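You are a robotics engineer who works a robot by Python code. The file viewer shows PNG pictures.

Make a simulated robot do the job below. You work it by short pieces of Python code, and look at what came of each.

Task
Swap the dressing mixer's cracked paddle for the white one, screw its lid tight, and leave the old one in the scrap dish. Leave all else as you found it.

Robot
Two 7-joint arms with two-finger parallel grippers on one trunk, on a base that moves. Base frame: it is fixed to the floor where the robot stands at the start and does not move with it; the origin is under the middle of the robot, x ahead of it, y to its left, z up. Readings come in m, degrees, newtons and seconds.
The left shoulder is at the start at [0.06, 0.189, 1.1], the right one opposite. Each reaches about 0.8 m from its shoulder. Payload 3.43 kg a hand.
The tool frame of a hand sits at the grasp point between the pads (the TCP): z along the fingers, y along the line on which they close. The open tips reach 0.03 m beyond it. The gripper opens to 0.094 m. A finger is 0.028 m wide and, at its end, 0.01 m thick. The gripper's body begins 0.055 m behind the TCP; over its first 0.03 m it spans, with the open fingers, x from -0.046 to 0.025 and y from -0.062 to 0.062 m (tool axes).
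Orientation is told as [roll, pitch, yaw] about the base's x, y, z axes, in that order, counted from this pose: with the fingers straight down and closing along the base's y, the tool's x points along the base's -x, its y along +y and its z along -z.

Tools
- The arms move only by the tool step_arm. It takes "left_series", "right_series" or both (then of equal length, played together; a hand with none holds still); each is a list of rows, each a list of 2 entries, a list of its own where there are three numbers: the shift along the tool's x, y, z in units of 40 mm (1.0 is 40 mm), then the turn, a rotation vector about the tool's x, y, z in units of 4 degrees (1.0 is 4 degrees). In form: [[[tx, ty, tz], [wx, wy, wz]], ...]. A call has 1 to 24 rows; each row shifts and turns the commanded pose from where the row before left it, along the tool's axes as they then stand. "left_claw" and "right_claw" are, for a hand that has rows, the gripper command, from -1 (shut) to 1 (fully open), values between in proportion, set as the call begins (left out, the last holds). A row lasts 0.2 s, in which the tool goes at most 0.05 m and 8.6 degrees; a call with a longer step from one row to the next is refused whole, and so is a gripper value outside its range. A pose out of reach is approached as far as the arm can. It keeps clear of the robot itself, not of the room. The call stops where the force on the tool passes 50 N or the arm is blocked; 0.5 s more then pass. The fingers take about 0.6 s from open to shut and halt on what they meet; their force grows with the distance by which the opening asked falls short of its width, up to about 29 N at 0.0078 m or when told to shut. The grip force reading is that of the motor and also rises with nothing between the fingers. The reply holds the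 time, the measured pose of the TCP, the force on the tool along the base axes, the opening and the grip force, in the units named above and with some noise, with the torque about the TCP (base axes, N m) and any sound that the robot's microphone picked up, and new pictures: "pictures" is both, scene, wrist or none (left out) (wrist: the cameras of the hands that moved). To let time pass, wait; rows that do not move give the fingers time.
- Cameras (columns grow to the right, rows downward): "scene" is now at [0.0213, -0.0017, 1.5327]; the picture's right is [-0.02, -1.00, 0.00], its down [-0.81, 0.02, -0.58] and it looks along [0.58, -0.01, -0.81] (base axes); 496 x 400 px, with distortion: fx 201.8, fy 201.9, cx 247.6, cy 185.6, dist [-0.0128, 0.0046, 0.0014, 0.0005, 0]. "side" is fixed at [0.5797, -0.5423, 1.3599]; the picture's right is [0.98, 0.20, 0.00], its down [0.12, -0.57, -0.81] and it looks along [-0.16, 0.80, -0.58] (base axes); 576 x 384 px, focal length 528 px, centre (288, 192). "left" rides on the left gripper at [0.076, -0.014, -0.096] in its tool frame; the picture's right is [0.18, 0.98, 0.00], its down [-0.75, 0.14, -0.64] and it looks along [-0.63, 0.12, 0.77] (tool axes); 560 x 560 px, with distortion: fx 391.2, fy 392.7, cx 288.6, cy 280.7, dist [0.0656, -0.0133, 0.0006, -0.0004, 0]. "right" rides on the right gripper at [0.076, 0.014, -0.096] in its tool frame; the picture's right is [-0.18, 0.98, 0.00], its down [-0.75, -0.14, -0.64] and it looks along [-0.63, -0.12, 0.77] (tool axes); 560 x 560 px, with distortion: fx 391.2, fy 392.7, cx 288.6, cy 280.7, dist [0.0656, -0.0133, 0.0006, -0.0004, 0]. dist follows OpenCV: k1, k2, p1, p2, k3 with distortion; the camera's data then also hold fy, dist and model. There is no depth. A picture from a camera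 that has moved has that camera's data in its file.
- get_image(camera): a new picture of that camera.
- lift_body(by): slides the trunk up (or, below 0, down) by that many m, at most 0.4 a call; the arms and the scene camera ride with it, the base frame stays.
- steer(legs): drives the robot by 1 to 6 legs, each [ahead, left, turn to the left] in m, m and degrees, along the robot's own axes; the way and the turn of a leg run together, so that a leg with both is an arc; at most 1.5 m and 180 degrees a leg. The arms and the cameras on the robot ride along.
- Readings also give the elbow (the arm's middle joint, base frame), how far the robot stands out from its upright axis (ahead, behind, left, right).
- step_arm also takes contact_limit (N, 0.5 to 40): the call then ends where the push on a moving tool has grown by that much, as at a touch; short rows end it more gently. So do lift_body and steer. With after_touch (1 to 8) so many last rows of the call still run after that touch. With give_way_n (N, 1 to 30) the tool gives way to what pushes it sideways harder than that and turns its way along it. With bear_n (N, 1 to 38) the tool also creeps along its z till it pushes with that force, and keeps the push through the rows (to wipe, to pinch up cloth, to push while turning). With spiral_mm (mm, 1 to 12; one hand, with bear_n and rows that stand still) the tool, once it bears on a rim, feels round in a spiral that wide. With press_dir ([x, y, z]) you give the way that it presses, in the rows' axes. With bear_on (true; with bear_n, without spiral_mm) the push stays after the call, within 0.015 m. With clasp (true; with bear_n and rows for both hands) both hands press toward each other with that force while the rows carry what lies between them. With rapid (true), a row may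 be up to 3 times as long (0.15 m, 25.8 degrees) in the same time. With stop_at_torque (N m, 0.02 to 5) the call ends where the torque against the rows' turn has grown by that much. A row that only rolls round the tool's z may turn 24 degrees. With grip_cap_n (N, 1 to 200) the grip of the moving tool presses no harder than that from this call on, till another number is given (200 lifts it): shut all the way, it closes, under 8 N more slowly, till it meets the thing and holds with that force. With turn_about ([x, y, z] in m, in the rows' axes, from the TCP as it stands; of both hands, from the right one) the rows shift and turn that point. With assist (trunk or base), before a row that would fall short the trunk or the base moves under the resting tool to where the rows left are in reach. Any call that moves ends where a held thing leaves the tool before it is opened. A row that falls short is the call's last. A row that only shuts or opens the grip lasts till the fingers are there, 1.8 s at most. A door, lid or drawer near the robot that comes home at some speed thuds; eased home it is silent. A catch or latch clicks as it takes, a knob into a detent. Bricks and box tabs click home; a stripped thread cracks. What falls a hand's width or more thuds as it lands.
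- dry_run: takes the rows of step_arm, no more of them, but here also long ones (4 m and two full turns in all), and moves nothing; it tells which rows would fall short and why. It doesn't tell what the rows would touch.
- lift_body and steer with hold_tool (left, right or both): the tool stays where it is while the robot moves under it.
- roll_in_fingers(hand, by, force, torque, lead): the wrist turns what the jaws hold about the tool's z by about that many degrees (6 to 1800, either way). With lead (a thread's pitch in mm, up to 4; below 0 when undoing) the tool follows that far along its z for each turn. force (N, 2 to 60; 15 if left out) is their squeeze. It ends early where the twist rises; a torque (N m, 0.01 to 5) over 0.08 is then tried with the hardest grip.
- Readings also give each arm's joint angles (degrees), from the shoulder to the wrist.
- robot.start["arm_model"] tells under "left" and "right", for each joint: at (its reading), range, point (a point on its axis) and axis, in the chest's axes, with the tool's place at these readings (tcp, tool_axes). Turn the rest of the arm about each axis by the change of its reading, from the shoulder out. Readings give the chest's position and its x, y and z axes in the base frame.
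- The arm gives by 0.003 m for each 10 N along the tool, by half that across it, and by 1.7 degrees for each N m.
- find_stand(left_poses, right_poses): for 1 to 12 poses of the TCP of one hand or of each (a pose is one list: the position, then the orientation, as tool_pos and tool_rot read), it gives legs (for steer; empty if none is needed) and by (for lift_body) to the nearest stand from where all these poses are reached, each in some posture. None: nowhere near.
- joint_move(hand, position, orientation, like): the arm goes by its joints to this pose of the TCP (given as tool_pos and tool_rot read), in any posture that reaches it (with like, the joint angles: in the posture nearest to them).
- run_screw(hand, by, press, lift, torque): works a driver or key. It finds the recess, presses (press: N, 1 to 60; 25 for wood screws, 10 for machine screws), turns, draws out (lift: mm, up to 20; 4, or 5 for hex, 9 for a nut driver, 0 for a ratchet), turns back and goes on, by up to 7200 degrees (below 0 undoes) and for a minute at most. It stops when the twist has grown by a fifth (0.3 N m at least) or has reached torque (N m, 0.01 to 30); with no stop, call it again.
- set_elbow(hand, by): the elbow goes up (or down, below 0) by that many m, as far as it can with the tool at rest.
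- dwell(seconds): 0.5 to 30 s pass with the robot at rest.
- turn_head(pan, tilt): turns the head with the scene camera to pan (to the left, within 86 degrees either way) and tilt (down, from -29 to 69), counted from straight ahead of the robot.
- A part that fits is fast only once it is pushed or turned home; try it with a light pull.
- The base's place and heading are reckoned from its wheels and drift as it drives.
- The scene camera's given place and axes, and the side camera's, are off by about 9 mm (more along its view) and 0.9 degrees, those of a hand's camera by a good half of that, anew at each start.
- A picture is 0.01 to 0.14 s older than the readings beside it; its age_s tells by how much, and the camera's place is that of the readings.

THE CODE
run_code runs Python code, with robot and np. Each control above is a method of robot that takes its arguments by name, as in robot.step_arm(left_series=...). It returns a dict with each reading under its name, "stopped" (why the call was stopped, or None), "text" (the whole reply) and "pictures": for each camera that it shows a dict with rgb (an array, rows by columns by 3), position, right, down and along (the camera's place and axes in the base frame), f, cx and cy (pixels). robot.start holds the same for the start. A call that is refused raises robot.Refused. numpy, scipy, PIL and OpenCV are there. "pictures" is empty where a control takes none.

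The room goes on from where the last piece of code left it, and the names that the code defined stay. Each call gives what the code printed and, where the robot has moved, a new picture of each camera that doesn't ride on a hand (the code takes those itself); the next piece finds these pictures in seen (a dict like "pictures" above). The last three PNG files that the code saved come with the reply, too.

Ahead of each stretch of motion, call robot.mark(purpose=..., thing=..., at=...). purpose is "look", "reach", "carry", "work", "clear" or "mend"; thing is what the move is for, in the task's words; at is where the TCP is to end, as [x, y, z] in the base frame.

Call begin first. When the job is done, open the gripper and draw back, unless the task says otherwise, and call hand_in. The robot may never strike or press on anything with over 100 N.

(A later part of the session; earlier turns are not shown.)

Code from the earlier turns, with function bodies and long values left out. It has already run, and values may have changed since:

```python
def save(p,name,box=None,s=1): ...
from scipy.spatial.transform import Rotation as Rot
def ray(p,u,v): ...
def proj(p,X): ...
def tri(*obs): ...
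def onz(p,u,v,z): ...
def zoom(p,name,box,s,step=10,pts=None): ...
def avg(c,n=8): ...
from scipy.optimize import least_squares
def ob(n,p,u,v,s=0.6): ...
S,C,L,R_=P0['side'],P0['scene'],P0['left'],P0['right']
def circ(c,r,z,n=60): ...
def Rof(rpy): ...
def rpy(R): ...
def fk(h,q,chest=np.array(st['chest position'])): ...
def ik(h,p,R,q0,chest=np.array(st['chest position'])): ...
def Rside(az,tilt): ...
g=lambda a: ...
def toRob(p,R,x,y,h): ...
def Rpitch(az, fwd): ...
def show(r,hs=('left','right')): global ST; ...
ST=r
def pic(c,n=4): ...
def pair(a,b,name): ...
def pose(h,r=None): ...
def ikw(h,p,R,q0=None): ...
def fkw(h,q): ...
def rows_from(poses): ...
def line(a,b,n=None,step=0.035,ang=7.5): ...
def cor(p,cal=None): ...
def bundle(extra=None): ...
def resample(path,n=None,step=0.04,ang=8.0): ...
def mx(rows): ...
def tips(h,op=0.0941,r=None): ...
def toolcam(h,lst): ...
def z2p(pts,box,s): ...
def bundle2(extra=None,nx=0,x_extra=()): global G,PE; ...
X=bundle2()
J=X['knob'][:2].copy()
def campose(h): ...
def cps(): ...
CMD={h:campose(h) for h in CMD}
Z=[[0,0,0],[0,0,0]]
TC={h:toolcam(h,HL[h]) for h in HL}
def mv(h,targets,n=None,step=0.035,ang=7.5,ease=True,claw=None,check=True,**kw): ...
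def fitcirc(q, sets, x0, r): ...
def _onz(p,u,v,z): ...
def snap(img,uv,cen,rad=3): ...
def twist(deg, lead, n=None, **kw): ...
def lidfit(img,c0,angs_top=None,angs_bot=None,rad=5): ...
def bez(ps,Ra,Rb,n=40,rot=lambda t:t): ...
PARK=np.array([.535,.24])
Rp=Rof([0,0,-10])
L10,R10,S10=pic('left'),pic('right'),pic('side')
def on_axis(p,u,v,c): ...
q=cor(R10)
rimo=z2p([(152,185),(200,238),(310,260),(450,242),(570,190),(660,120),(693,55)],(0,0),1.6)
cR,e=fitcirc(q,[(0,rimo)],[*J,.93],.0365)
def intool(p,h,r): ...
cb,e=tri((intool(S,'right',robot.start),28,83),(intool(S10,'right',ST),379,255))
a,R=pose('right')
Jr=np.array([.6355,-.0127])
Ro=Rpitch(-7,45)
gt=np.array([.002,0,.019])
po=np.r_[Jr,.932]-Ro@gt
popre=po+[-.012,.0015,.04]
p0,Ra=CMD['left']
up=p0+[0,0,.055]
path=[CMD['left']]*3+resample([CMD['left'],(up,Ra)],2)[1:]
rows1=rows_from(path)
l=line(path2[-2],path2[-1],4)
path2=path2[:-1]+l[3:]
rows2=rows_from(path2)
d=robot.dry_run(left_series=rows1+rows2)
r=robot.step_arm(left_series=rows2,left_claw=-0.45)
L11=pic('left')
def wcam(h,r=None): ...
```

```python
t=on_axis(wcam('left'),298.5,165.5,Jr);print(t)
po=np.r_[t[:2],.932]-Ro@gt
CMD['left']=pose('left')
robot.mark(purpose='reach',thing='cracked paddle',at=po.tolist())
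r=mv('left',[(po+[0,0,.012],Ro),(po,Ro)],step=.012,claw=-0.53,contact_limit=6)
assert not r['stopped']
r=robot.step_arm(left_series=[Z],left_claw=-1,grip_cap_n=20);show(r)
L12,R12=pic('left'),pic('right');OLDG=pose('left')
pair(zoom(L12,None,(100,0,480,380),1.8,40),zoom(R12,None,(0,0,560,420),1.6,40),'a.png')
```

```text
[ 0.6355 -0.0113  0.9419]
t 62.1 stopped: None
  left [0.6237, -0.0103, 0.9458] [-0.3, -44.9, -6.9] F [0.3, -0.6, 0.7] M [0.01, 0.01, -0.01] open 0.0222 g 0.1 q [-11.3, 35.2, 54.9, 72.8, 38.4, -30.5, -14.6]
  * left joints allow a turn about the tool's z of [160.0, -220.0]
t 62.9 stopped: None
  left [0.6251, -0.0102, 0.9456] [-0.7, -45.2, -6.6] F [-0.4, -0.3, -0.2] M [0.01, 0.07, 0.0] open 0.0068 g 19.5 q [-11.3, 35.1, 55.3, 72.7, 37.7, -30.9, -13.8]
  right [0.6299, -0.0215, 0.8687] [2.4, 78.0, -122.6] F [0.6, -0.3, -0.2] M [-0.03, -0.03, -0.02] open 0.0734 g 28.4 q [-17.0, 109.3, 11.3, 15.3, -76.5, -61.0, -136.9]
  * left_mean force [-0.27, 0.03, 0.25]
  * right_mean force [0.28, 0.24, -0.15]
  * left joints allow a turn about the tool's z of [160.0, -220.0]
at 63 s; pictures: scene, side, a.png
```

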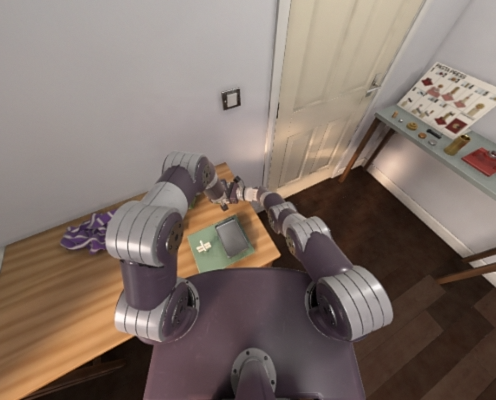

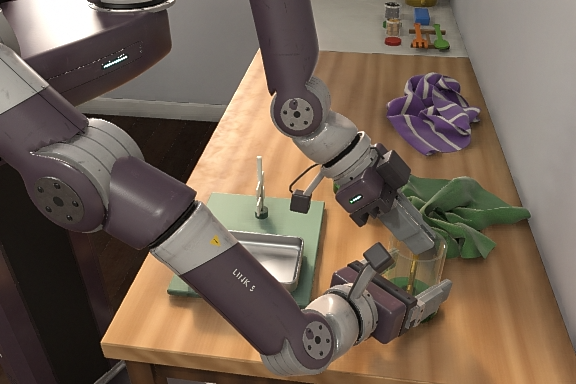

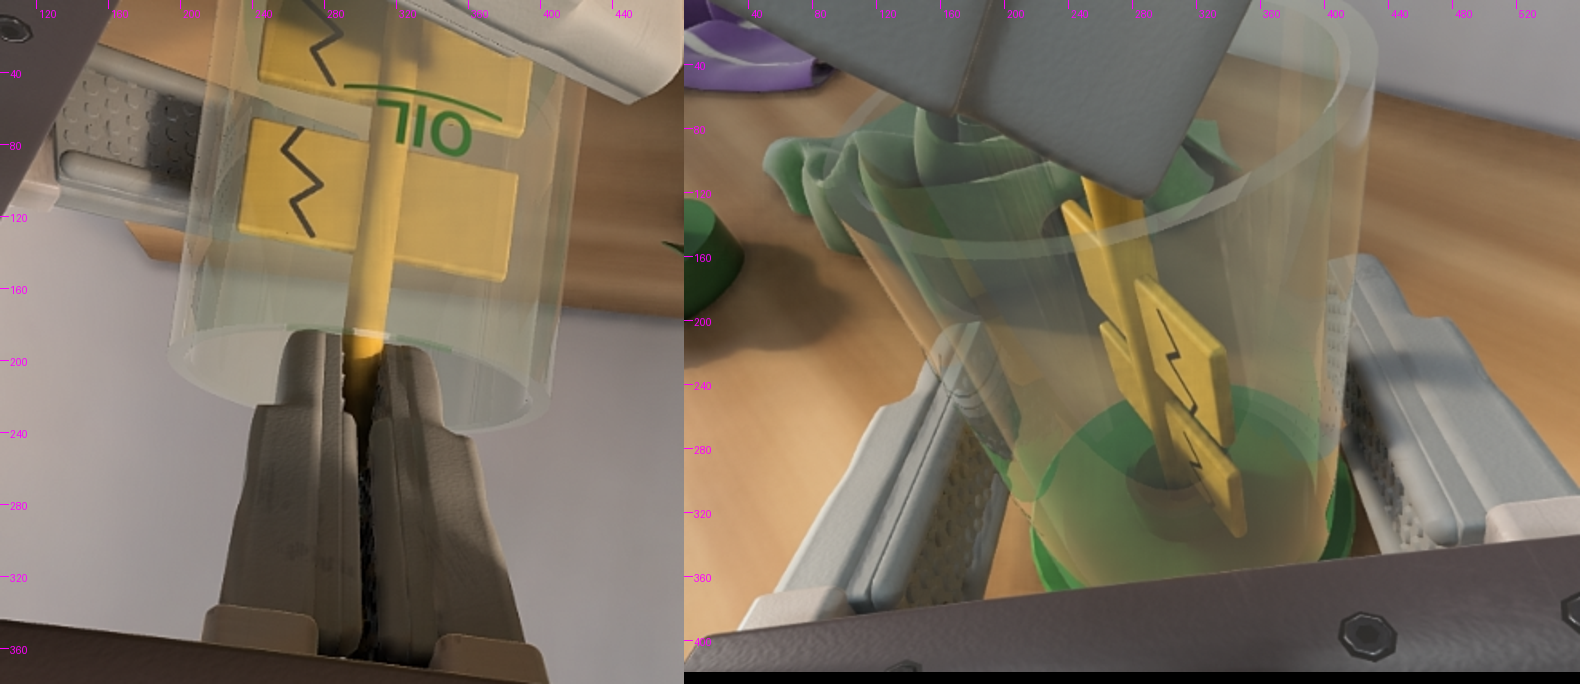

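```python
CMD['left']=pose('left');p0,Ra=CMD['left']
robot.mark(purpose='carry',thing='cracked paddle',at=(p0+[0,0,.118]).tolist())
r=mv('left',[(p0+[0,0,.016],Ra)],step=.005,ease=False,contact_limit=14)
if not r['stopped']:
    r=mv('left',[(p0+[0,0,.118],Ra)],step=.026,ease=False)
L13,R13=pic('left'),pic('right')
pair(zoom(L13,None,(100,0,480,380),1.8,40),zoom(R13,None,(0,0,560,420),1.6,40),'a.png')
```

```text
t 64.0 stopped: None
  left [0.6245, -0.0119, 0.9609] [-0.6, -45.2, -6.6] F [-0.1, -0.4, 0.1] M [0.01, 0.0, -0.02] open 0.0067 g 20.2 q [-11.4, 32.3, 54.7, 75.1, 38.9, -30.2, -15.1]
  * left joints allow a turn about the tool's z of [160.0, -220.0]
t 65.3 stopped: None
  left [0.6237, -0.0117, 1.0631] [-0.6, -45.2, -6.6] F [0.1, -1.2, 0.3] M [0.06, -0.01, 0.0] open 0.0067 g 19.8 q [-11.6, 19.1, 44.8, 89.5, 51.3, -24.0, -28.9]
  * left joints allow a turn about the tool's z of [150.0, -260.0]
at 65 s; pictures: scene, side, a.png
```

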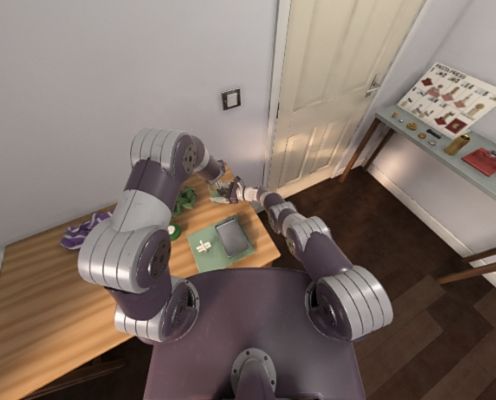

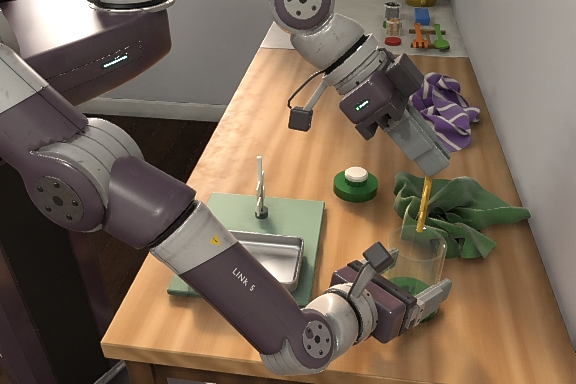

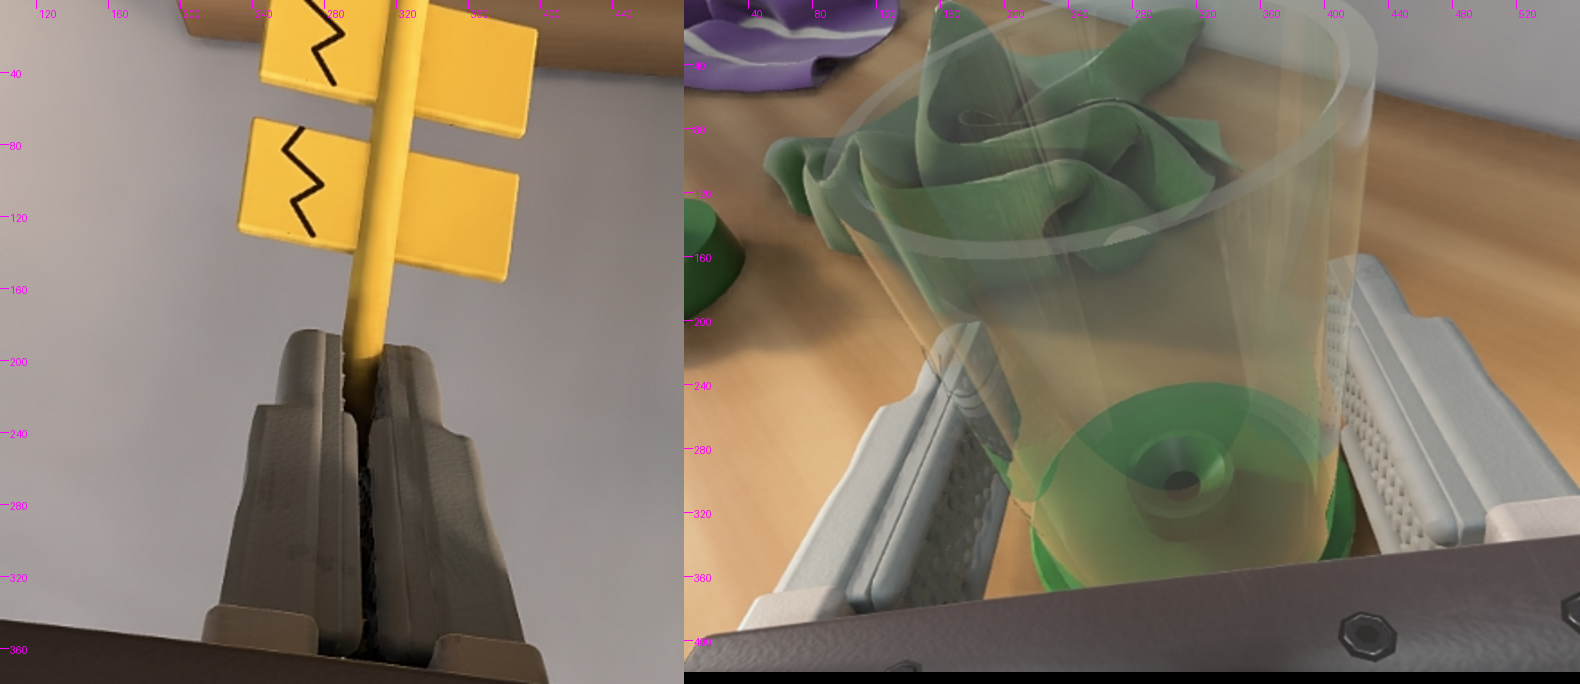

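```python
S13=pic('side');S13['old']=True
a,R=pose('left');tipw=on_axis(cor(S13),420,232,J);print(tipw)
dish=np.array([onz(cor(S),u,v,.852) for u,v in [(201,227),(304,237),(296,283),(181,271)]]);print(dish,dish.mean(0))
tipT=OLDG[1].T@(np.array([.6355,-.0113,.827])-OLDG[0]);topT=OLDG[1].T@(np.array([.6355,-.0113,.942])-OLDG[0]);print(tipT,topT)
dc=dish.mean(0)
for az,b in ((3,-33),(0,-30),(-5,-30),(-5,-33),(-8,-32)):
    Rd=Rpitch(az,b);mid=(tipT+topT)/2
    pd=np.r_[dc[:2]-[.004,0],0]-Rd@mid;pd[2]=.840-(Rd@tipT)[2]
    print(az,b,pd,ikw('left',pd,Rd,[-8,80,-10,87,7,50,5]),pd+Rd@tipT,pd+Rd@topT)
```

```text
[ 0.6363 -0.0139  0.9444]
[[ 0.3187  0.0467  0.852 ]
 [ 0.4781  0.0552  0.852 ]
 [ 0.4853 -0.0409  0.852 ]
 [ 0.3244 -0.0506  0.852 ]] [0.4016 0.0026 0.852 ]
[0.0768 0.0012 0.091 ] [-0.0048  0.0002  0.01  ]
3 -33 [0.4553 0.0049 0.8745] (array([-4.8, 79.7, -8.5, 90.2, 21. , 49.7, 12.1]), 0.0) [0.3414 0.0001 0.84  ] [0.4539 0.0051 0.8635]
0 -30 [0.454  0.0019 0.8804] (array([-6.5, 77.2, -8.2, 93. , 19.5, 46.4, 11.9]), 0.0) [0.342  0.0031 0.84  ] [0.4532 0.0021 0.8694]
-5 -30 [ 0.4537 -0.003   0.8804] (array([-8.1, 78. , -8.7, 91.4, 16.8, 48. , 11. ]), 0.0) [0.3423 0.0079 0.84  ] [ 0.453  -0.0027  0.8694]
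-5 -33 [ 0.455  -0.0031  0.8745] (array([-7.5, 81. , -9.3, 87.4, 16.8, 52.6, 10.9]), 0.0) [0.3416 0.008  0.84  ] [ 0.4537 -0.0028  0.8635]
-8 -32 [ 0.4542 -0.0061  0.8765] (array([-8.7, 80.4, -9.4, 87.8, 15.3, 52. , 10.4]), 0.0) [0.3422 0.0109 0.84  ] [ 0.4531 -0.0057  0.8655]
at 65 s; pictures: none, as the robot has not moved
```

```python
Rd=Rpitch(0,-34);pd=np.r_[dc[:2]-[.004,0],0]-Rd@mid;pd[2]=.840-(Rd@tipT)[2]
def jpath(h,p,R,like,n=40):
    qa,_=ikw(h,*pose(h));qb,e=ikw(h,p,R,like);print('goal q',qb,e)
    out=[fkw(h,qa+(qb-qa)*t)[:2] for t in np.linspace(0,1,n+1)]
    out=[(a,Rot.from_matrix(B).as_matrix()) for a,B in out];out[0]=pose(h);out[-1]=(np.array(p),R);return out
CMD['left']=pose('left')
jp=jpath('left',pd+[0,0,.05],Rd,[-8,75,-5,90,18,50,10])+[(pd+[0,0,.008],Rd)]
path=resample(jp,None,.035,7.5)
for p,R in path: print(p.round(3),rpy(R).round(0),'tip',(p+R@tipT).round(3),'cam',(p+R@[.09,-.014,-.11]).round(3))
print(robot.dry_run(left_series=rows_from(path))['text'])
p0,Ra=CMD['left']
bp=[CMD['left']]+bez([p0,p0+[-.07,.015,.01],pd+[0,0,.10],pd+[0,0,.008]],Ra,Rd)
pathb=resample(bp,None,.035,7.5);print(robot.dry_run(left_series=rows_from(pathb))['text'])
```

```text
goal q [-5.6 71.4 -5.8 92.2 18.8 54.4 12.6] 0.0
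[ 0.624 -0.012  1.063] [ -1. -45.  -7.] tip [ 0.634 -0.013  0.945] cam [ 0.482 -0.008  1.077]
[ 0.617 -0.025  1.043] [ -5. -39.  -5.] tip [ 0.614 -0.032  0.924] cam [ 0.477 -0.017  1.072]
[ 0.607 -0.037  1.023] [ -8. -33.  -5.] tip [ 0.59  -0.047  0.906] cam [ 0.472 -0.023  1.068]
[ 0.595 -0.045  1.005] [-11. -26.  -5.] tip [ 0.563 -0.058  0.891] cam [ 0.466 -0.028  1.065]
[ 0.581 -0.05   0.988] [-12. -19.  -5.] tip [ 0.535 -0.064  0.878] cam [ 0.461 -0.031  1.063]
[ 0.565 -0.052  0.972] [-13. -12.  -5.] tip [ 0.507 -0.066  0.869] cam [ 0.456 -0.031  1.062]
[ 0.549 -0.051  0.959] [-13.  -5.  -5.] tip [ 0.478 -0.064  0.864] cam [ 0.451 -0.031  1.061]
[ 0.531 -0.047  0.947] [-12.   2.  -5.] tip [ 0.45  -0.058  0.861] cam [ 0.448 -0.029  1.061]
[ 0.514 -0.04   0.938] [-11.  10.  -5.] tip [ 0.423 -0.049  0.862] cam [ 0.445 -0.026  1.062]
[ 0.498 -0.031  0.931] [-9. 16. -5.] tip [ 0.398 -0.037  0.866] cam [ 0.443 -0.023  1.062]
[ 0.481 -0.02   0.926] [-7. 23. -4.] tip [ 0.375 -0.023  0.873] cam [ 0.442 -0.019  1.063]
[ 0.466 -0.008  0.923] [-3. 30. -2.] tip [ 0.354 -0.008  0.882] cam [ 0.442 -0.015  1.064]
[0.456 0.002 0.914] [ 0. 34.  0.] tip [0.341 0.003 0.881] cam [ 0.443 -0.012  1.055]
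[0.456 0.002 0.88 ] [ 0. 34.  0.] tip [0.341 0.003 0.848] cam [ 0.443 -0.012  1.022]
every row is in reach
left hand would fall short: row 6, 7, 8, 9, 10, 11 (row 6: joint 5 at its end (1 is at the shoulder); short by 0.025 m and 7.0 degrees; another posture of the arm reaches the last pose; with assist the robot looks for a place from which the rows are in reach)
at 65 s; pictures: scene, side
```

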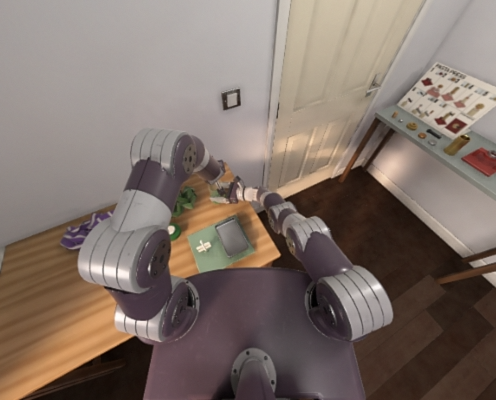

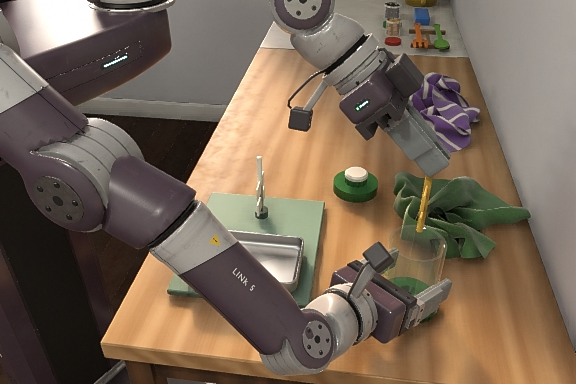

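```python
def wpath(h,ctrl,R,like,n=40,start=None,q0=None):
    start=start or pose(h)
    qa,_=ikw(h,*start,q0);qb,e=ikw(h,ctrl[-1],R,like);print('goal q',qb,e)
    ps=[p for p,_ in bez([start[0]]+list(ctrl),R,R,n)];out=[start];qs=[qa]
    for t,p in zip(np.linspace(0,1,n+1)[1:],ps):
        qi=qa+(qb-qa)*t
        s=least_squares(lambda x:np.r_[(fkw(h,np.r_[x,qi[4:]])[0]-p)*1000,(x-qi[:4])*.02],qi[:4])
        q=np.r_[s.x,qi[4:]];qs.append(q);out.append((p,Rot.from_matrix(fkw(h,q)[1]).as_matrix()))
    out[-1]=(np.array(ctrl[-1]),R);return out,np.array(qs)
wp,qs=wpath('left',[p0+[-.06,.02,.008],pd+[.02,.01,.13],pd+[0,0,.04]],Rd,[-8,75,-5,90,18,50,10])
path=resample(wp+[(pd+[0,0,.008],Rd)],None,.035,7.5)
for p,R in path: print(p.round(3),rpy(R).round(0),'tip',(p+R@tipT).round(3),'cam',(p+R@[.09,-.014,-.11]).round(3),'body',(p+R@[0,-.055,-.06]).round(3))
print(qs[::8].round(0))
print(robot.dry_run(left_series=rows_from(path))['text'])
```

```text
goal q [-5.6 72.9 -5.7 91.  19.  53.9 12.4] 0.0
[ 0.624 -0.012  1.063] [ -1. -45.  -7.] tip [ 0.634 -0.013  0.945] cam [ 0.482 -0.008  1.077] body [ 0.575 -0.061  1.106]
[ 0.607 -0.007  1.063] [ -5. -39.  -4.] tip [ 0.604 -0.014  0.945] cam [ 0.467 -0.001  1.093] body [ 0.563 -0.053  1.114]
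[ 0.589 -0.003  1.06 ] [ -8. -33.  -2.] tip [ 0.573 -0.014  0.943] cam [0.454 0.005 1.105] body [ 0.551 -0.047  1.117]
[0.572 0.001 1.054] [-11. -26.  -1.] tip [ 0.542 -0.014  0.94 ] cam [0.443 0.01  1.114] body [ 0.541 -0.042  1.116]
[0.555 0.003 1.046] [-12. -19.  -1.] tip [ 0.512 -0.014  0.936] cam [0.434 0.014 1.121] body [ 0.531 -0.038  1.112]
[0.539 0.005 1.035] [-12. -12.  -0.] tip [ 0.482 -0.013  0.932] cam [0.427 0.016 1.124] body [ 0.523 -0.035  1.104]
[0.523 0.006 1.023] [-12.  -5.  -0.] tip [ 0.455 -0.012  0.927] cam [0.423 0.017 1.125] body [ 0.516 -0.034  1.093]
[0.509 0.007 1.009] [-12.   2.  -0.] tip [ 0.429 -0.01   0.922] cam [0.422 0.017 1.122] body [ 0.511 -0.034  1.079]
[0.495 0.007 0.994] [-11.   9.  -0.] tip [ 0.406 -0.008  0.917] cam [0.423 0.015 1.117] body [ 0.505 -0.035  1.063]
[0.483 0.007 0.977] [-9. 15. -0.] tip [ 0.385 -0.006  0.91 ] cam [0.426 0.011 1.108] body [ 0.501 -0.038  1.043]
[0.472 0.006 0.958] [-7. 22. -0.] tip [ 0.367 -0.003  0.903] cam [0.43  0.006 1.095] body [ 0.497 -0.041  1.02 ]
[0.463 0.004 0.937] [-4. 28. -0.] tip [ 0.352 -0.     0.893] cam [ 0.436 -0.002  1.077] body [ 0.493 -0.046  0.993]
[0.456 0.002 0.913] [-0. 34. -0.] tip [0.341 0.003 0.88 ] cam [ 0.442 -0.012  1.054] body [ 0.489 -0.053  0.963]
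[0.456 0.002 0.88 ] [ 0. 34.  0.] tip [0.341 0.003 0.848] cam [ 0.443 -0.012  1.022] body [ 0.489 -0.053  0.93 ]
[[-12.  19.  44.  89.  52. -24. -29.]
 [ -8.  19.  34. 100.  45.  -8. -21.]
 [ -5.  25.  24. 106.  39.   7. -13.]
 [ -3.  37.  15. 107.  32.  23.  -4.]
 [ -3.  53.   5. 101.  26.  38.   4.]
 [ -6.  73.  -6.  91.  19.  54.  12.]]
every row is in reach
at 65 s; pictures: scene, side
```

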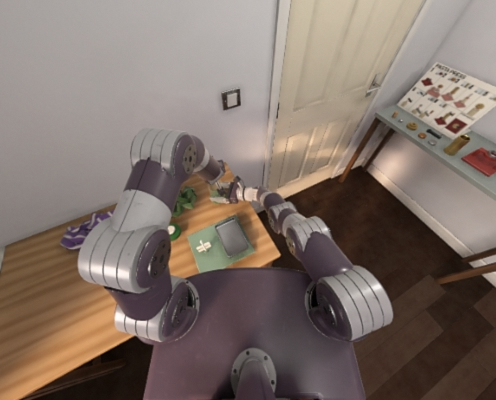

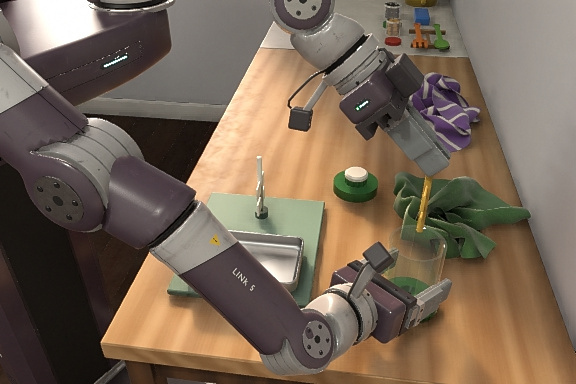

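```python
pd=pd+[0,.003,0]
wp,qs=wpath('left',[p0+[-.06,.02,.012],pd+[.02,.01,.13],pd+[0,0,.04]],Rd,[-8,75,-5,90,18,50,10])
robot.mark(purpose='carry',thing='cracked paddle',at=pd.tolist())
r=mv('left',wp[1:]+[(pd+[0,0,.012],Rd)])
L14,S14=pic('left'),pic('side')
pair(zoom(L14,None,(100,0,480,380),1.8,40),zoom(S14,None,(170,130,420,350),4,20),'a.png')
```

```text
goal q [-5.3 72.7 -5.5 91.4 18.8 53.7 12.2] 0.0
t 68.4 stopped: None
  left [0.4553, 0.0053, 0.8861] [0.3, 34.2, -0.3] F [0.7, 0.0, 0.5] M [-0.01, -0.01, 0.04] open 0.0067 g 19.8 q [-5.3, 76.3, -3.9, 87.5, 18.6, 52.7, 11.8]
  * left joints allow a turn about the tool's z of [180.0, -160.0]
at 68 s; pictures: scene, side, a.png
```

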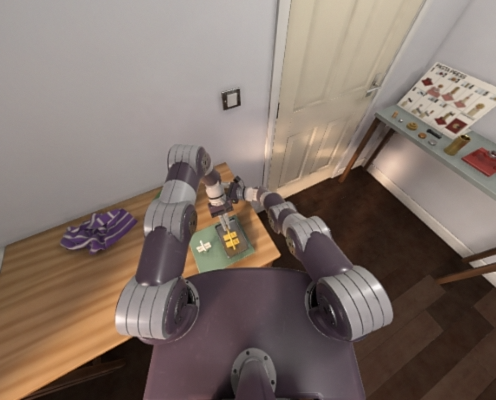

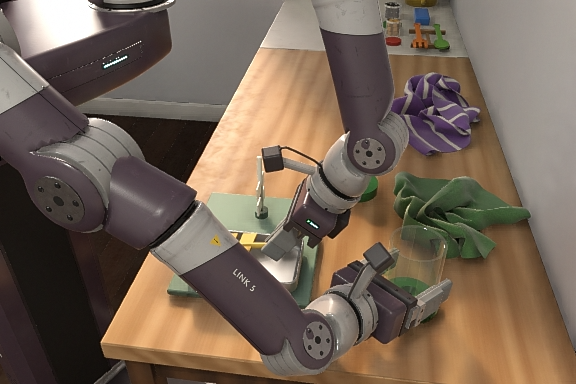

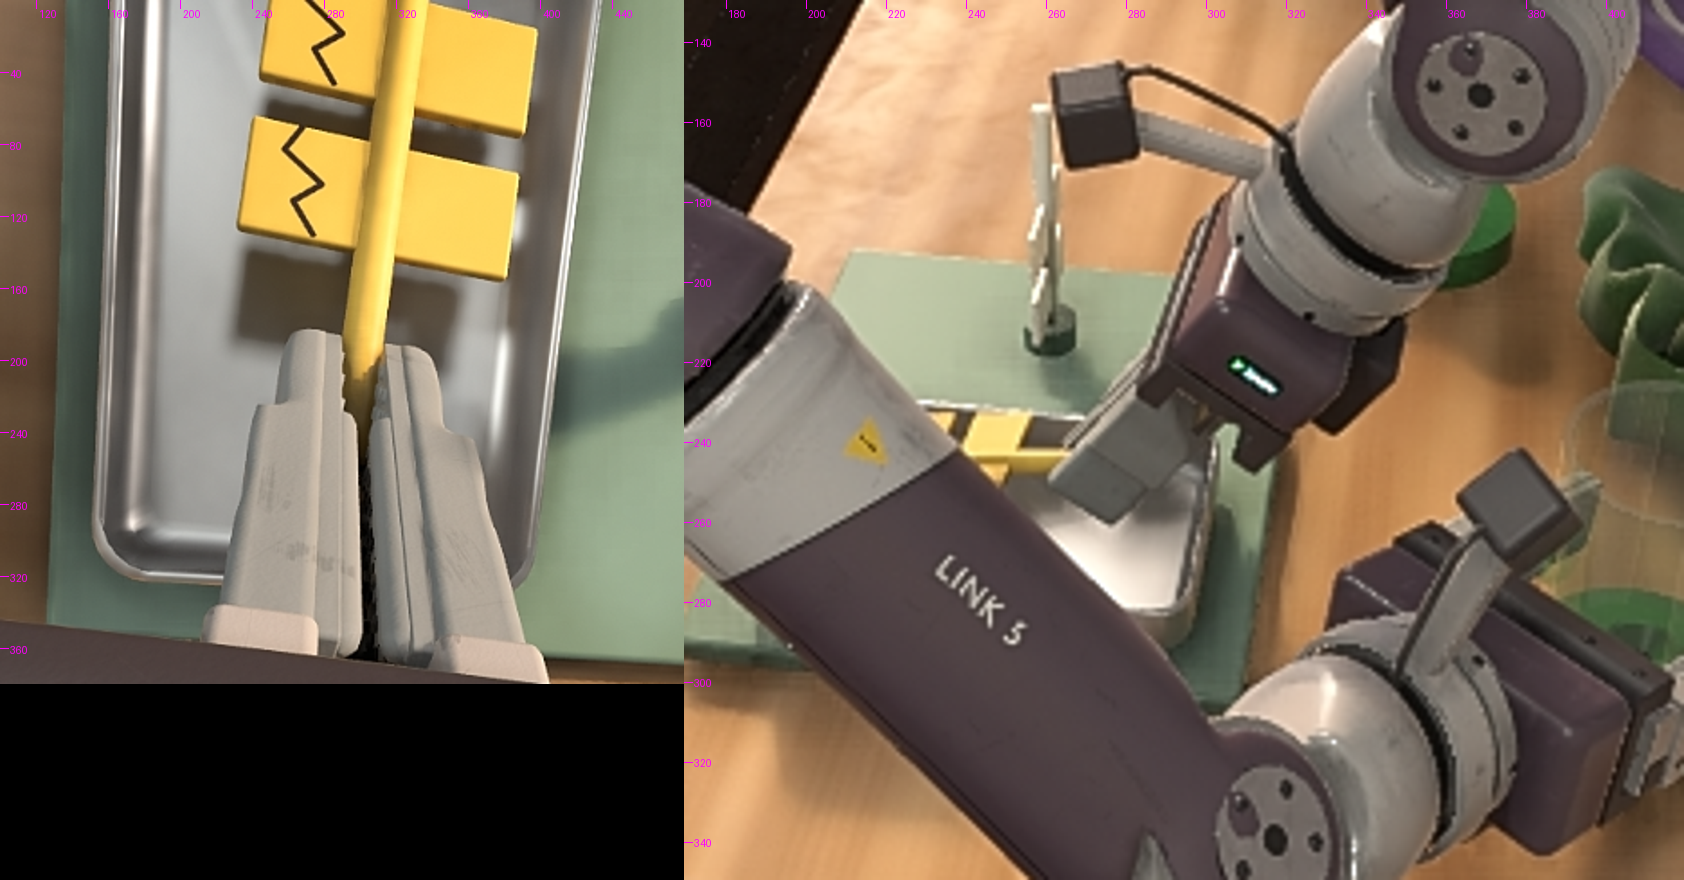

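```python
CMD['left']=pose('left')
r=mv('left',[([.4565,.002,.8705],Rd)],step=.004,ease=False,contact_limit=3)
robot.mark(purpose='clear',thing='cracked paddle',at=[.4565,.002,.8705])
r=robot.step_arm(left_series=[Z],left_claw=-0.4);show(r,['left'])
L14=pic('left');zoom(L14,'a.png',(0,0,560,400),1.8,40)
print(onz(cor(L),151,110.5,.897),onz(cor(L),232.5,123,.897),X['ptop'])
```

```text
t 70.0 stopped: stopped in row 4 (left hand): the force on the tool changed by as much as was asked; the commanded pose now lies on the row's line, as far along as the tool got
  left [0.4583, 0.0046, 0.8711] [0.1, 34.0, 0.1] F [0.5, 0.4, -1.1] M [-0.01, -0.01, 0.0] open 0.0067 g 20.1 q [-5.3, 78.6, -3.7, 85.2, 19.2, 52.0, 11.7]
  * left joints allow a turn about the tool's z of [180.0, -160.0]
  * stopped in row 4 (left hand) the force on the tool changed by as much as was asked; the commanded pose now lies on the row's line, as far along as the tool got
t 70.5 stopped: None
  left [0.4579, 0.0033, 0.8711] [0.1, 34.0, 0.1] F [0.3, 0.2, -0.6] M [0.0, -0.03, 0.02] open 0.0278 g 0.1 q [-5.3, 78.6, -3.8, 85.1, 19.2, 52.2, 11.8]
  * left_mean force [0.22, -0.17, 0.09]
  * right_mean force [-0.11, 0.11, -0.15]
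  * left joints allow a turn about the tool's z of [180.0, -160.0]
[0.3983 0.0926 0.897 ] [0.3953 0.1472 0.897 ] [0.3945 0.1205 0.9436]
at 71 s; pictures: scene, side, a.png
```

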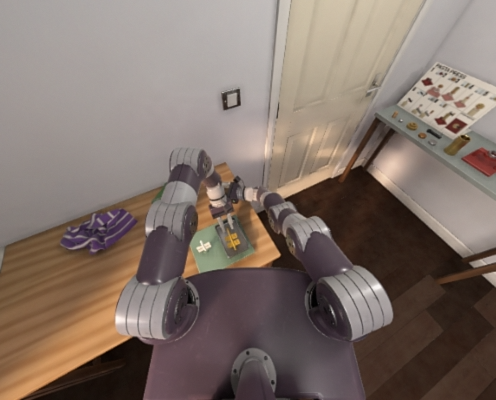

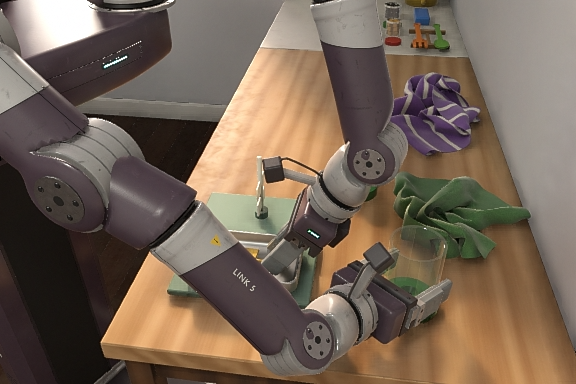

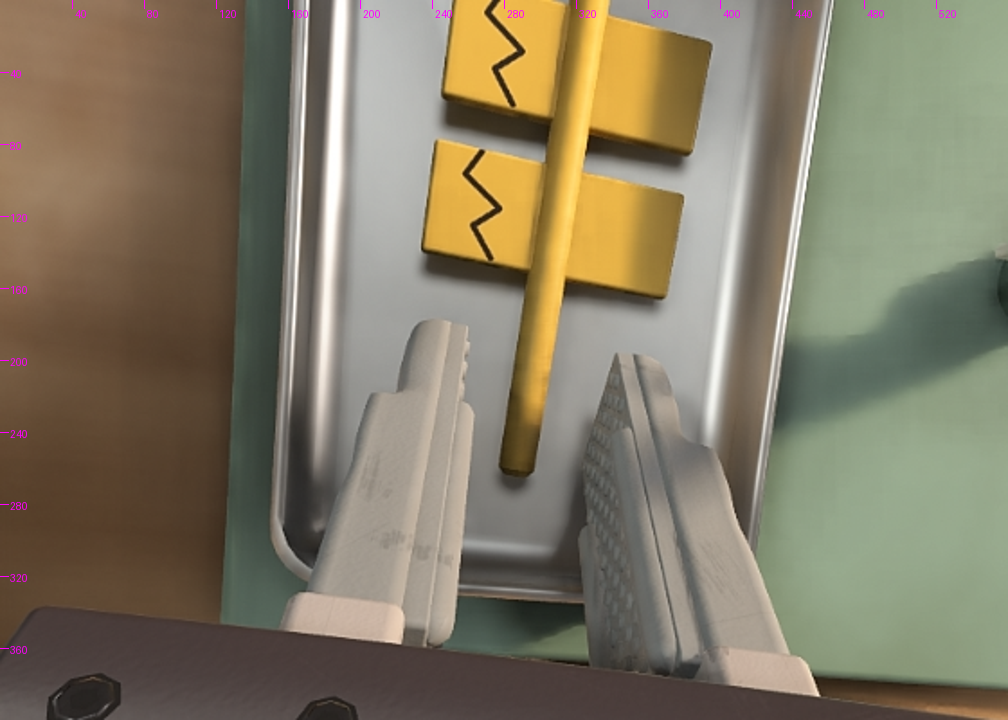

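```python
CMD['left']=pose('left');p0,Ra=CMD['left']
W=np.array([.3945,.121]);Rw=Rof([0,0,3])
wp,qs=wpath('left',[p0+[0,0,.12],[.41,.05,1.015],np.r_[W,.99]],Rw,[0,30,30,120,0,0,25])
path=resample(wp)
for p,R in path: print(p.round(3),rpy(R).round(0),'fingertip',(p+R@[0,.025,.03]).round(3))
robot.mark(purpose='reach',thing='white paddle',at=[*W,.95])
r=mv('left',wp[1:],claw=-.4)
L15,S15=pic('left'),pic('side');r15=r
pair(zoom(L15,None,(180,20,400,300),3.4,20,pts=proj(wcam('left'),np.vstack([circ(W,.004,.9436,12),circ(W,.011,.8425,24)]))),zoom(S15,None,(200,80,320,230),6,20),'a.png')
```

```text
goal q [ -0.1  18.   34.4 127.1  -1.9   0.3  27.5] 0.03
[0.458 0.003 0.871] [ 0. 34.  0.] fingertip [0.441 0.028 0.846]
[0.456 0.005 0.908] [ 1. 29. -1.] fingertip [0.443 0.031 0.882]
[0.45  0.012 0.944] [ 2. 22. -2.] fingertip [0.44  0.038 0.917]
[0.438 0.027 0.976] [ 2. 15. -4.] fingertip [0.432 0.053 0.948]
[0.421 0.053 0.995] [ 2.  8. -4.] fingertip [0.419 0.079 0.966]
[0.405 0.086 0.998] [ 1.  3. -2.] fingertip [0.404 0.112 0.969]
[0.394 0.121 0.99 ] [0. 0. 3.] fingertip [0.393 0.146 0.96 ]
t 72.7 stopped: None
  left [0.3943, 0.1197, 0.9908] [0.1, -0.2, 3.3] F [-1.1, -0.7, 1.2] M [-0.06, -0.02, 0.02] open 0.0278 g 0.1 q [-0.2, 33.0, 11.5, 140.9, 1.5, -5.6, 24.4]
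  * left joints allow a turn about the tool's z of [360.0, -310.0]
at 73 s; pictures: scene, side, a.png
```

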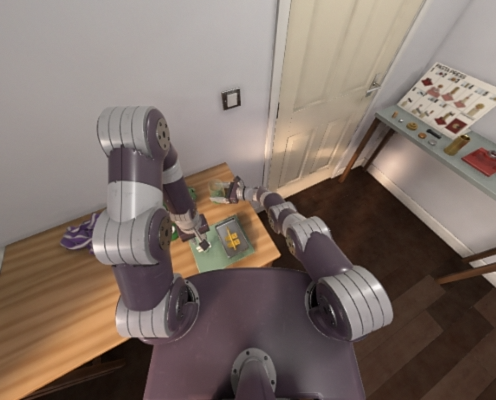

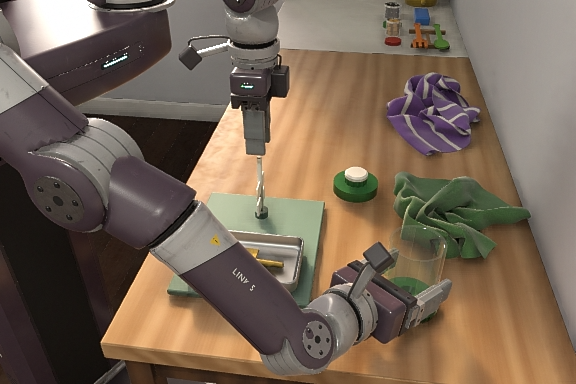

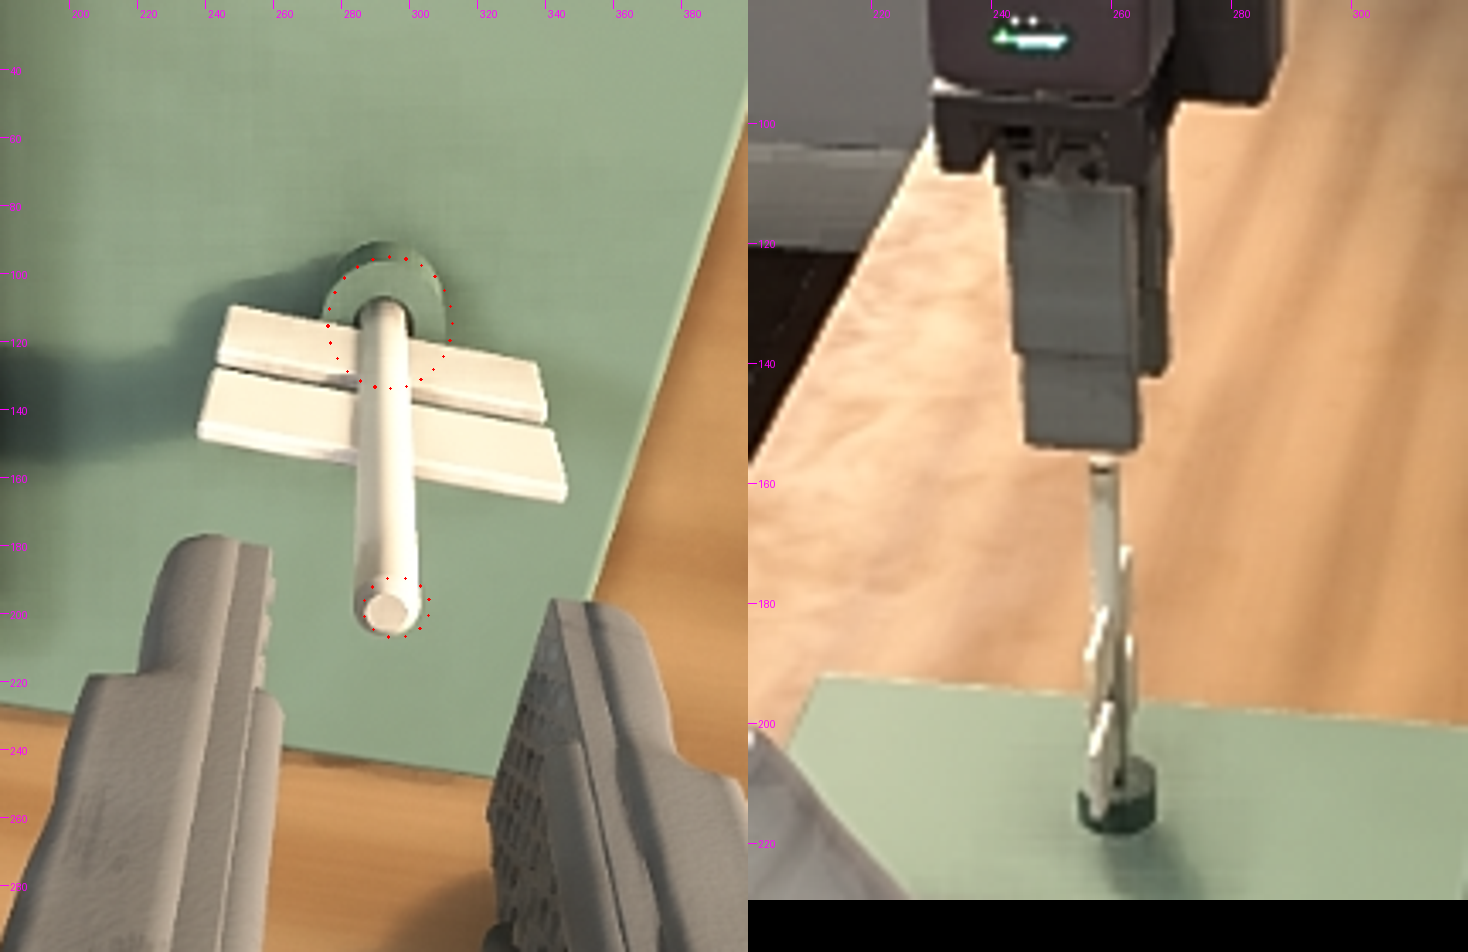

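```python
t=onz(wcam('left'),293,199.5,.9445);s_=onz(wcam('left'),292.3,115,.8425);print(t,s_)
W=(t[:2]+s_[:2])/2
CMD['left']=pose('left')
r=mv('left',[(np.r_[W,.97],Rw),(np.r_[W,.949],Rw)],step=.02)
r=robot.step_arm(left_series=[Z],left_claw=-1,grip_cap_n=20);show(r,['left'])
WG=pose('left');L16=pic('left')
assert .005<r['left_opening']<.009
CMD['left']=pose('left');p0,Ra=CMD['left']
robot.mark(purpose='carry',thing='white paddle',at=[.6355,-.0125,.948])
r=mv('left',[(p0+[0,0,.024],Ra)],step=.006,ease=False,contact_limit=8)
L17,S17=pic('left'),pic('side');S17['old']=True
ax=np.array([[0,0,z] for z in np.arange(.03,.125,.01)])
pair(zoom(L17,None,(180,20,400,300),3.4,20,pts=proj(cor(TC['left']),ax)),zoom(S17,None,(200,80,320,230),6,20,pts=proj(cor(S17),pose('left')[0]+ax@pose('left')[1].T)),'a.png')
```

```text
[0.3948 0.1197 0.9445] [0.3947 0.1199 0.8425]
t 74.4 stopped: None
  left [0.3941, 0.1208, 0.9486] [-0.3, 0.4, 2.9] F [0.5, 0.2, -0.4] M [-0.02, 0.01, 0.0] open 0.0278 g 0.0 q [0.1, 40.7, 15.3, 135.9, -1.7, -12.0, 26.8]
  * left joints allow a turn about the tool's z of [360.0, -140.0]
t 75.6 stopped: None
  left [0.3936, 0.121, 0.9478] [-0.1, 0.0, 2.9] F [0.7, -0.2, 0.3] M [-0.01, -0.02, 0.01] open 0.0067 g 20.0 q [-0.1, 40.7, 15.6, 136.0, -0.3, -12.4, 25.7]
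  * left_mean force [0.18, 0.26, -0.08]
  * right_mean force [-0.06, -0.14, 0.03]
  * left joints allow a turn about the tool's z of [360.0, -140.0]
t 77.0 stopped: None
  left [0.3924, 0.1202, 0.9724] [0.0, 0.0, 2.8] F [-1.1, 0.0, -0.3] M [0.01, 0.02, -0.01] open 0.0067 g 20.8 q [-0.2, 35.9, 14.0, 138.8, -0.5, -8.8, 25.9]
  * left joints allow a turn about the tool's z of [360.0, -140.0]
at 77 s; pictures: scene, side, a.png
```

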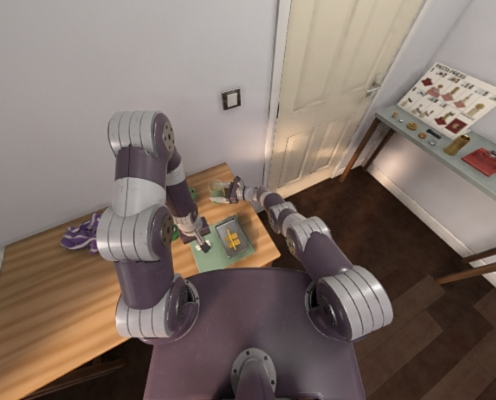

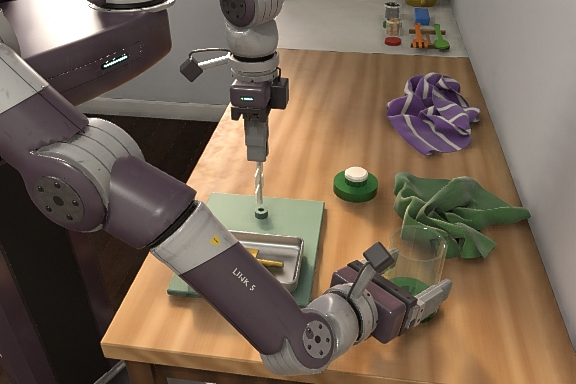

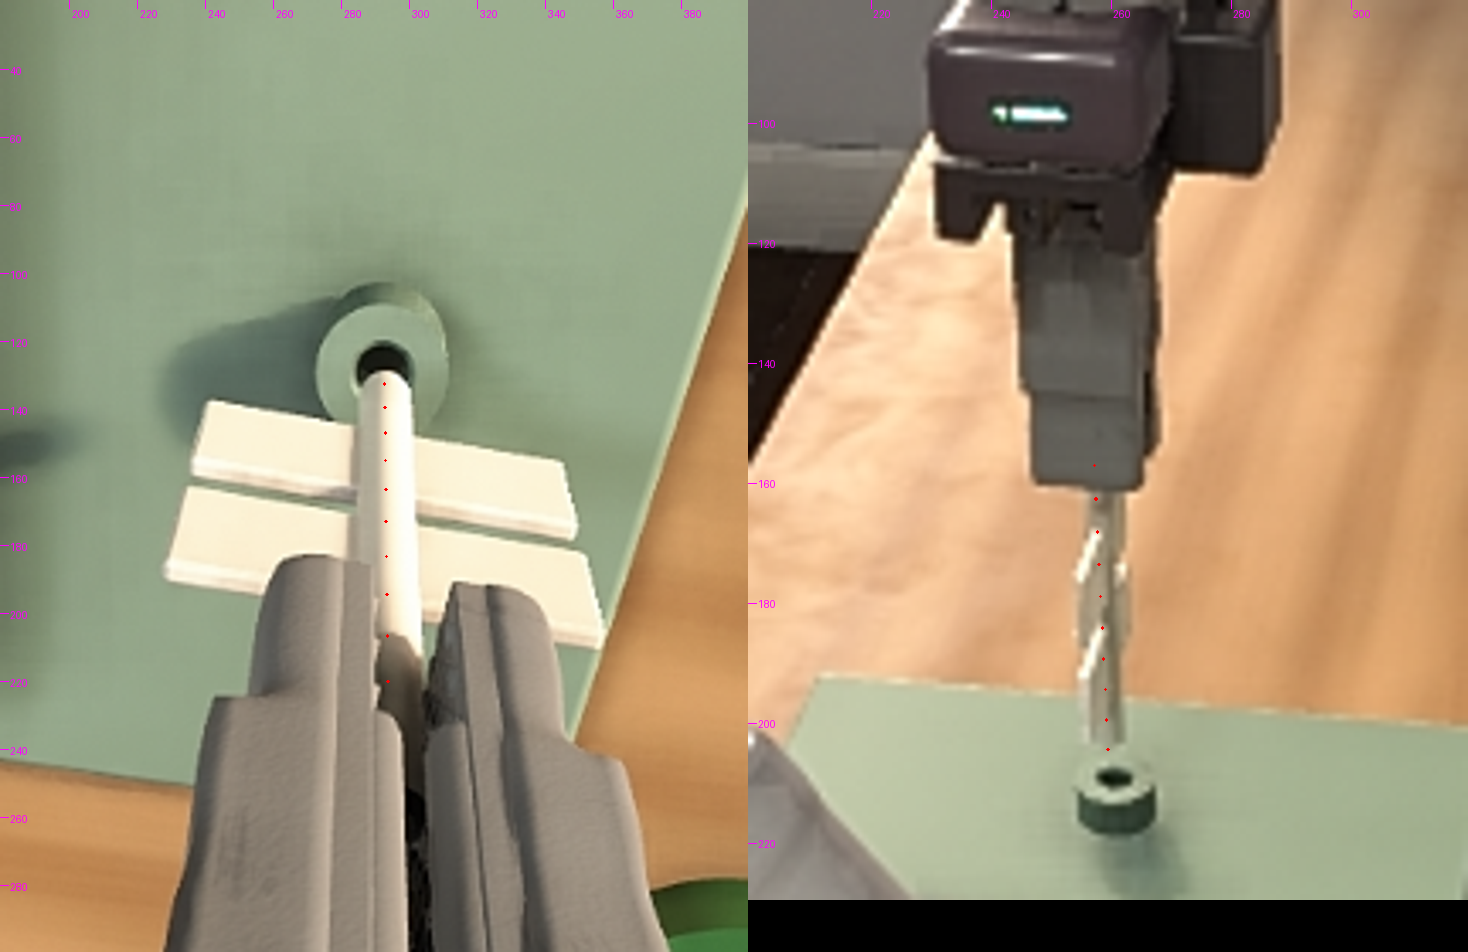

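```python
CMD['left']=pose('left');p0,Ra=CMD['left']
Ji=np.array([.6357,-.0126]);Ri=Rof([0,0,-7])
wp,qs=wpath('left',[p0+[.03,-.015,.07],[.56,.03,1.07],np.r_[Ji,1.06]],Ri,[-3,50,5,70,0,50,20])
for p,R in resample(wp): print(p.round(3),rpy(R).round(0),'tip',(p+R@[0,0,.118]).round(3))
r=mv('left',wp[1:])
L18,S18=pic('left'),pic('side');S18['old']=True
pp=np.vstack([circ(Ji,.0365,.926),circ(Ji,.013,.838,24)])
pair(zoom(L18,None,(180,10,400,240),4,20,pts=proj(wcam('left'),pp)),zoom(S18,None,(360,140,480,300),6,20),'a.png')
```

```text
goal q [-3.6 50.5  6.  71.5 -0.1 51.9 19.1] 0.0
[0.392 0.12  0.972] [0. 0. 3.] tip [0.392 0.12  0.854]
[0.413 0.109 1.002] [-0. -0.  1.] tip [0.414 0.109 0.884]
[0.441 0.094 1.023] [-0. -1. -0.] tip [0.443 0.093 0.905]
[0.472 0.078 1.037] [-1. -1. -1.] tip [0.475 0.076 0.919]
[0.504 0.06  1.048] [-1. -1. -3.] tip [0.507 0.059 0.93 ]
[0.536 0.042 1.056] [-1. -1. -4.] tip [0.539 0.041 0.938]
[0.569 0.024 1.06 ] [-0. -1. -5.] tip [0.572 0.023 0.942]
[0.603 0.006 1.062] [-0. -1. -6.] tip [0.604 0.005 0.944]
[ 0.636 -0.013  1.06 ] [ 0.  0. -7.] tip [ 0.636 -0.013  0.942]
t 79.5 stopped: None
  left [0.6366, -0.0117, 1.0595] [-0.2, 0.4, -6.9] F [0.1, -0.7, -0.4] M [-0.03, 0.03, 0.01] open 0.0067 g 21.1 q [-3.3, 57.4, -8.6, 80.1, 0.3, 51.1, 18.7]
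  * left joints allow a turn about the tool's z of [190.0, -150.0]
at 79 s; pictures: scene, side, a.png
```

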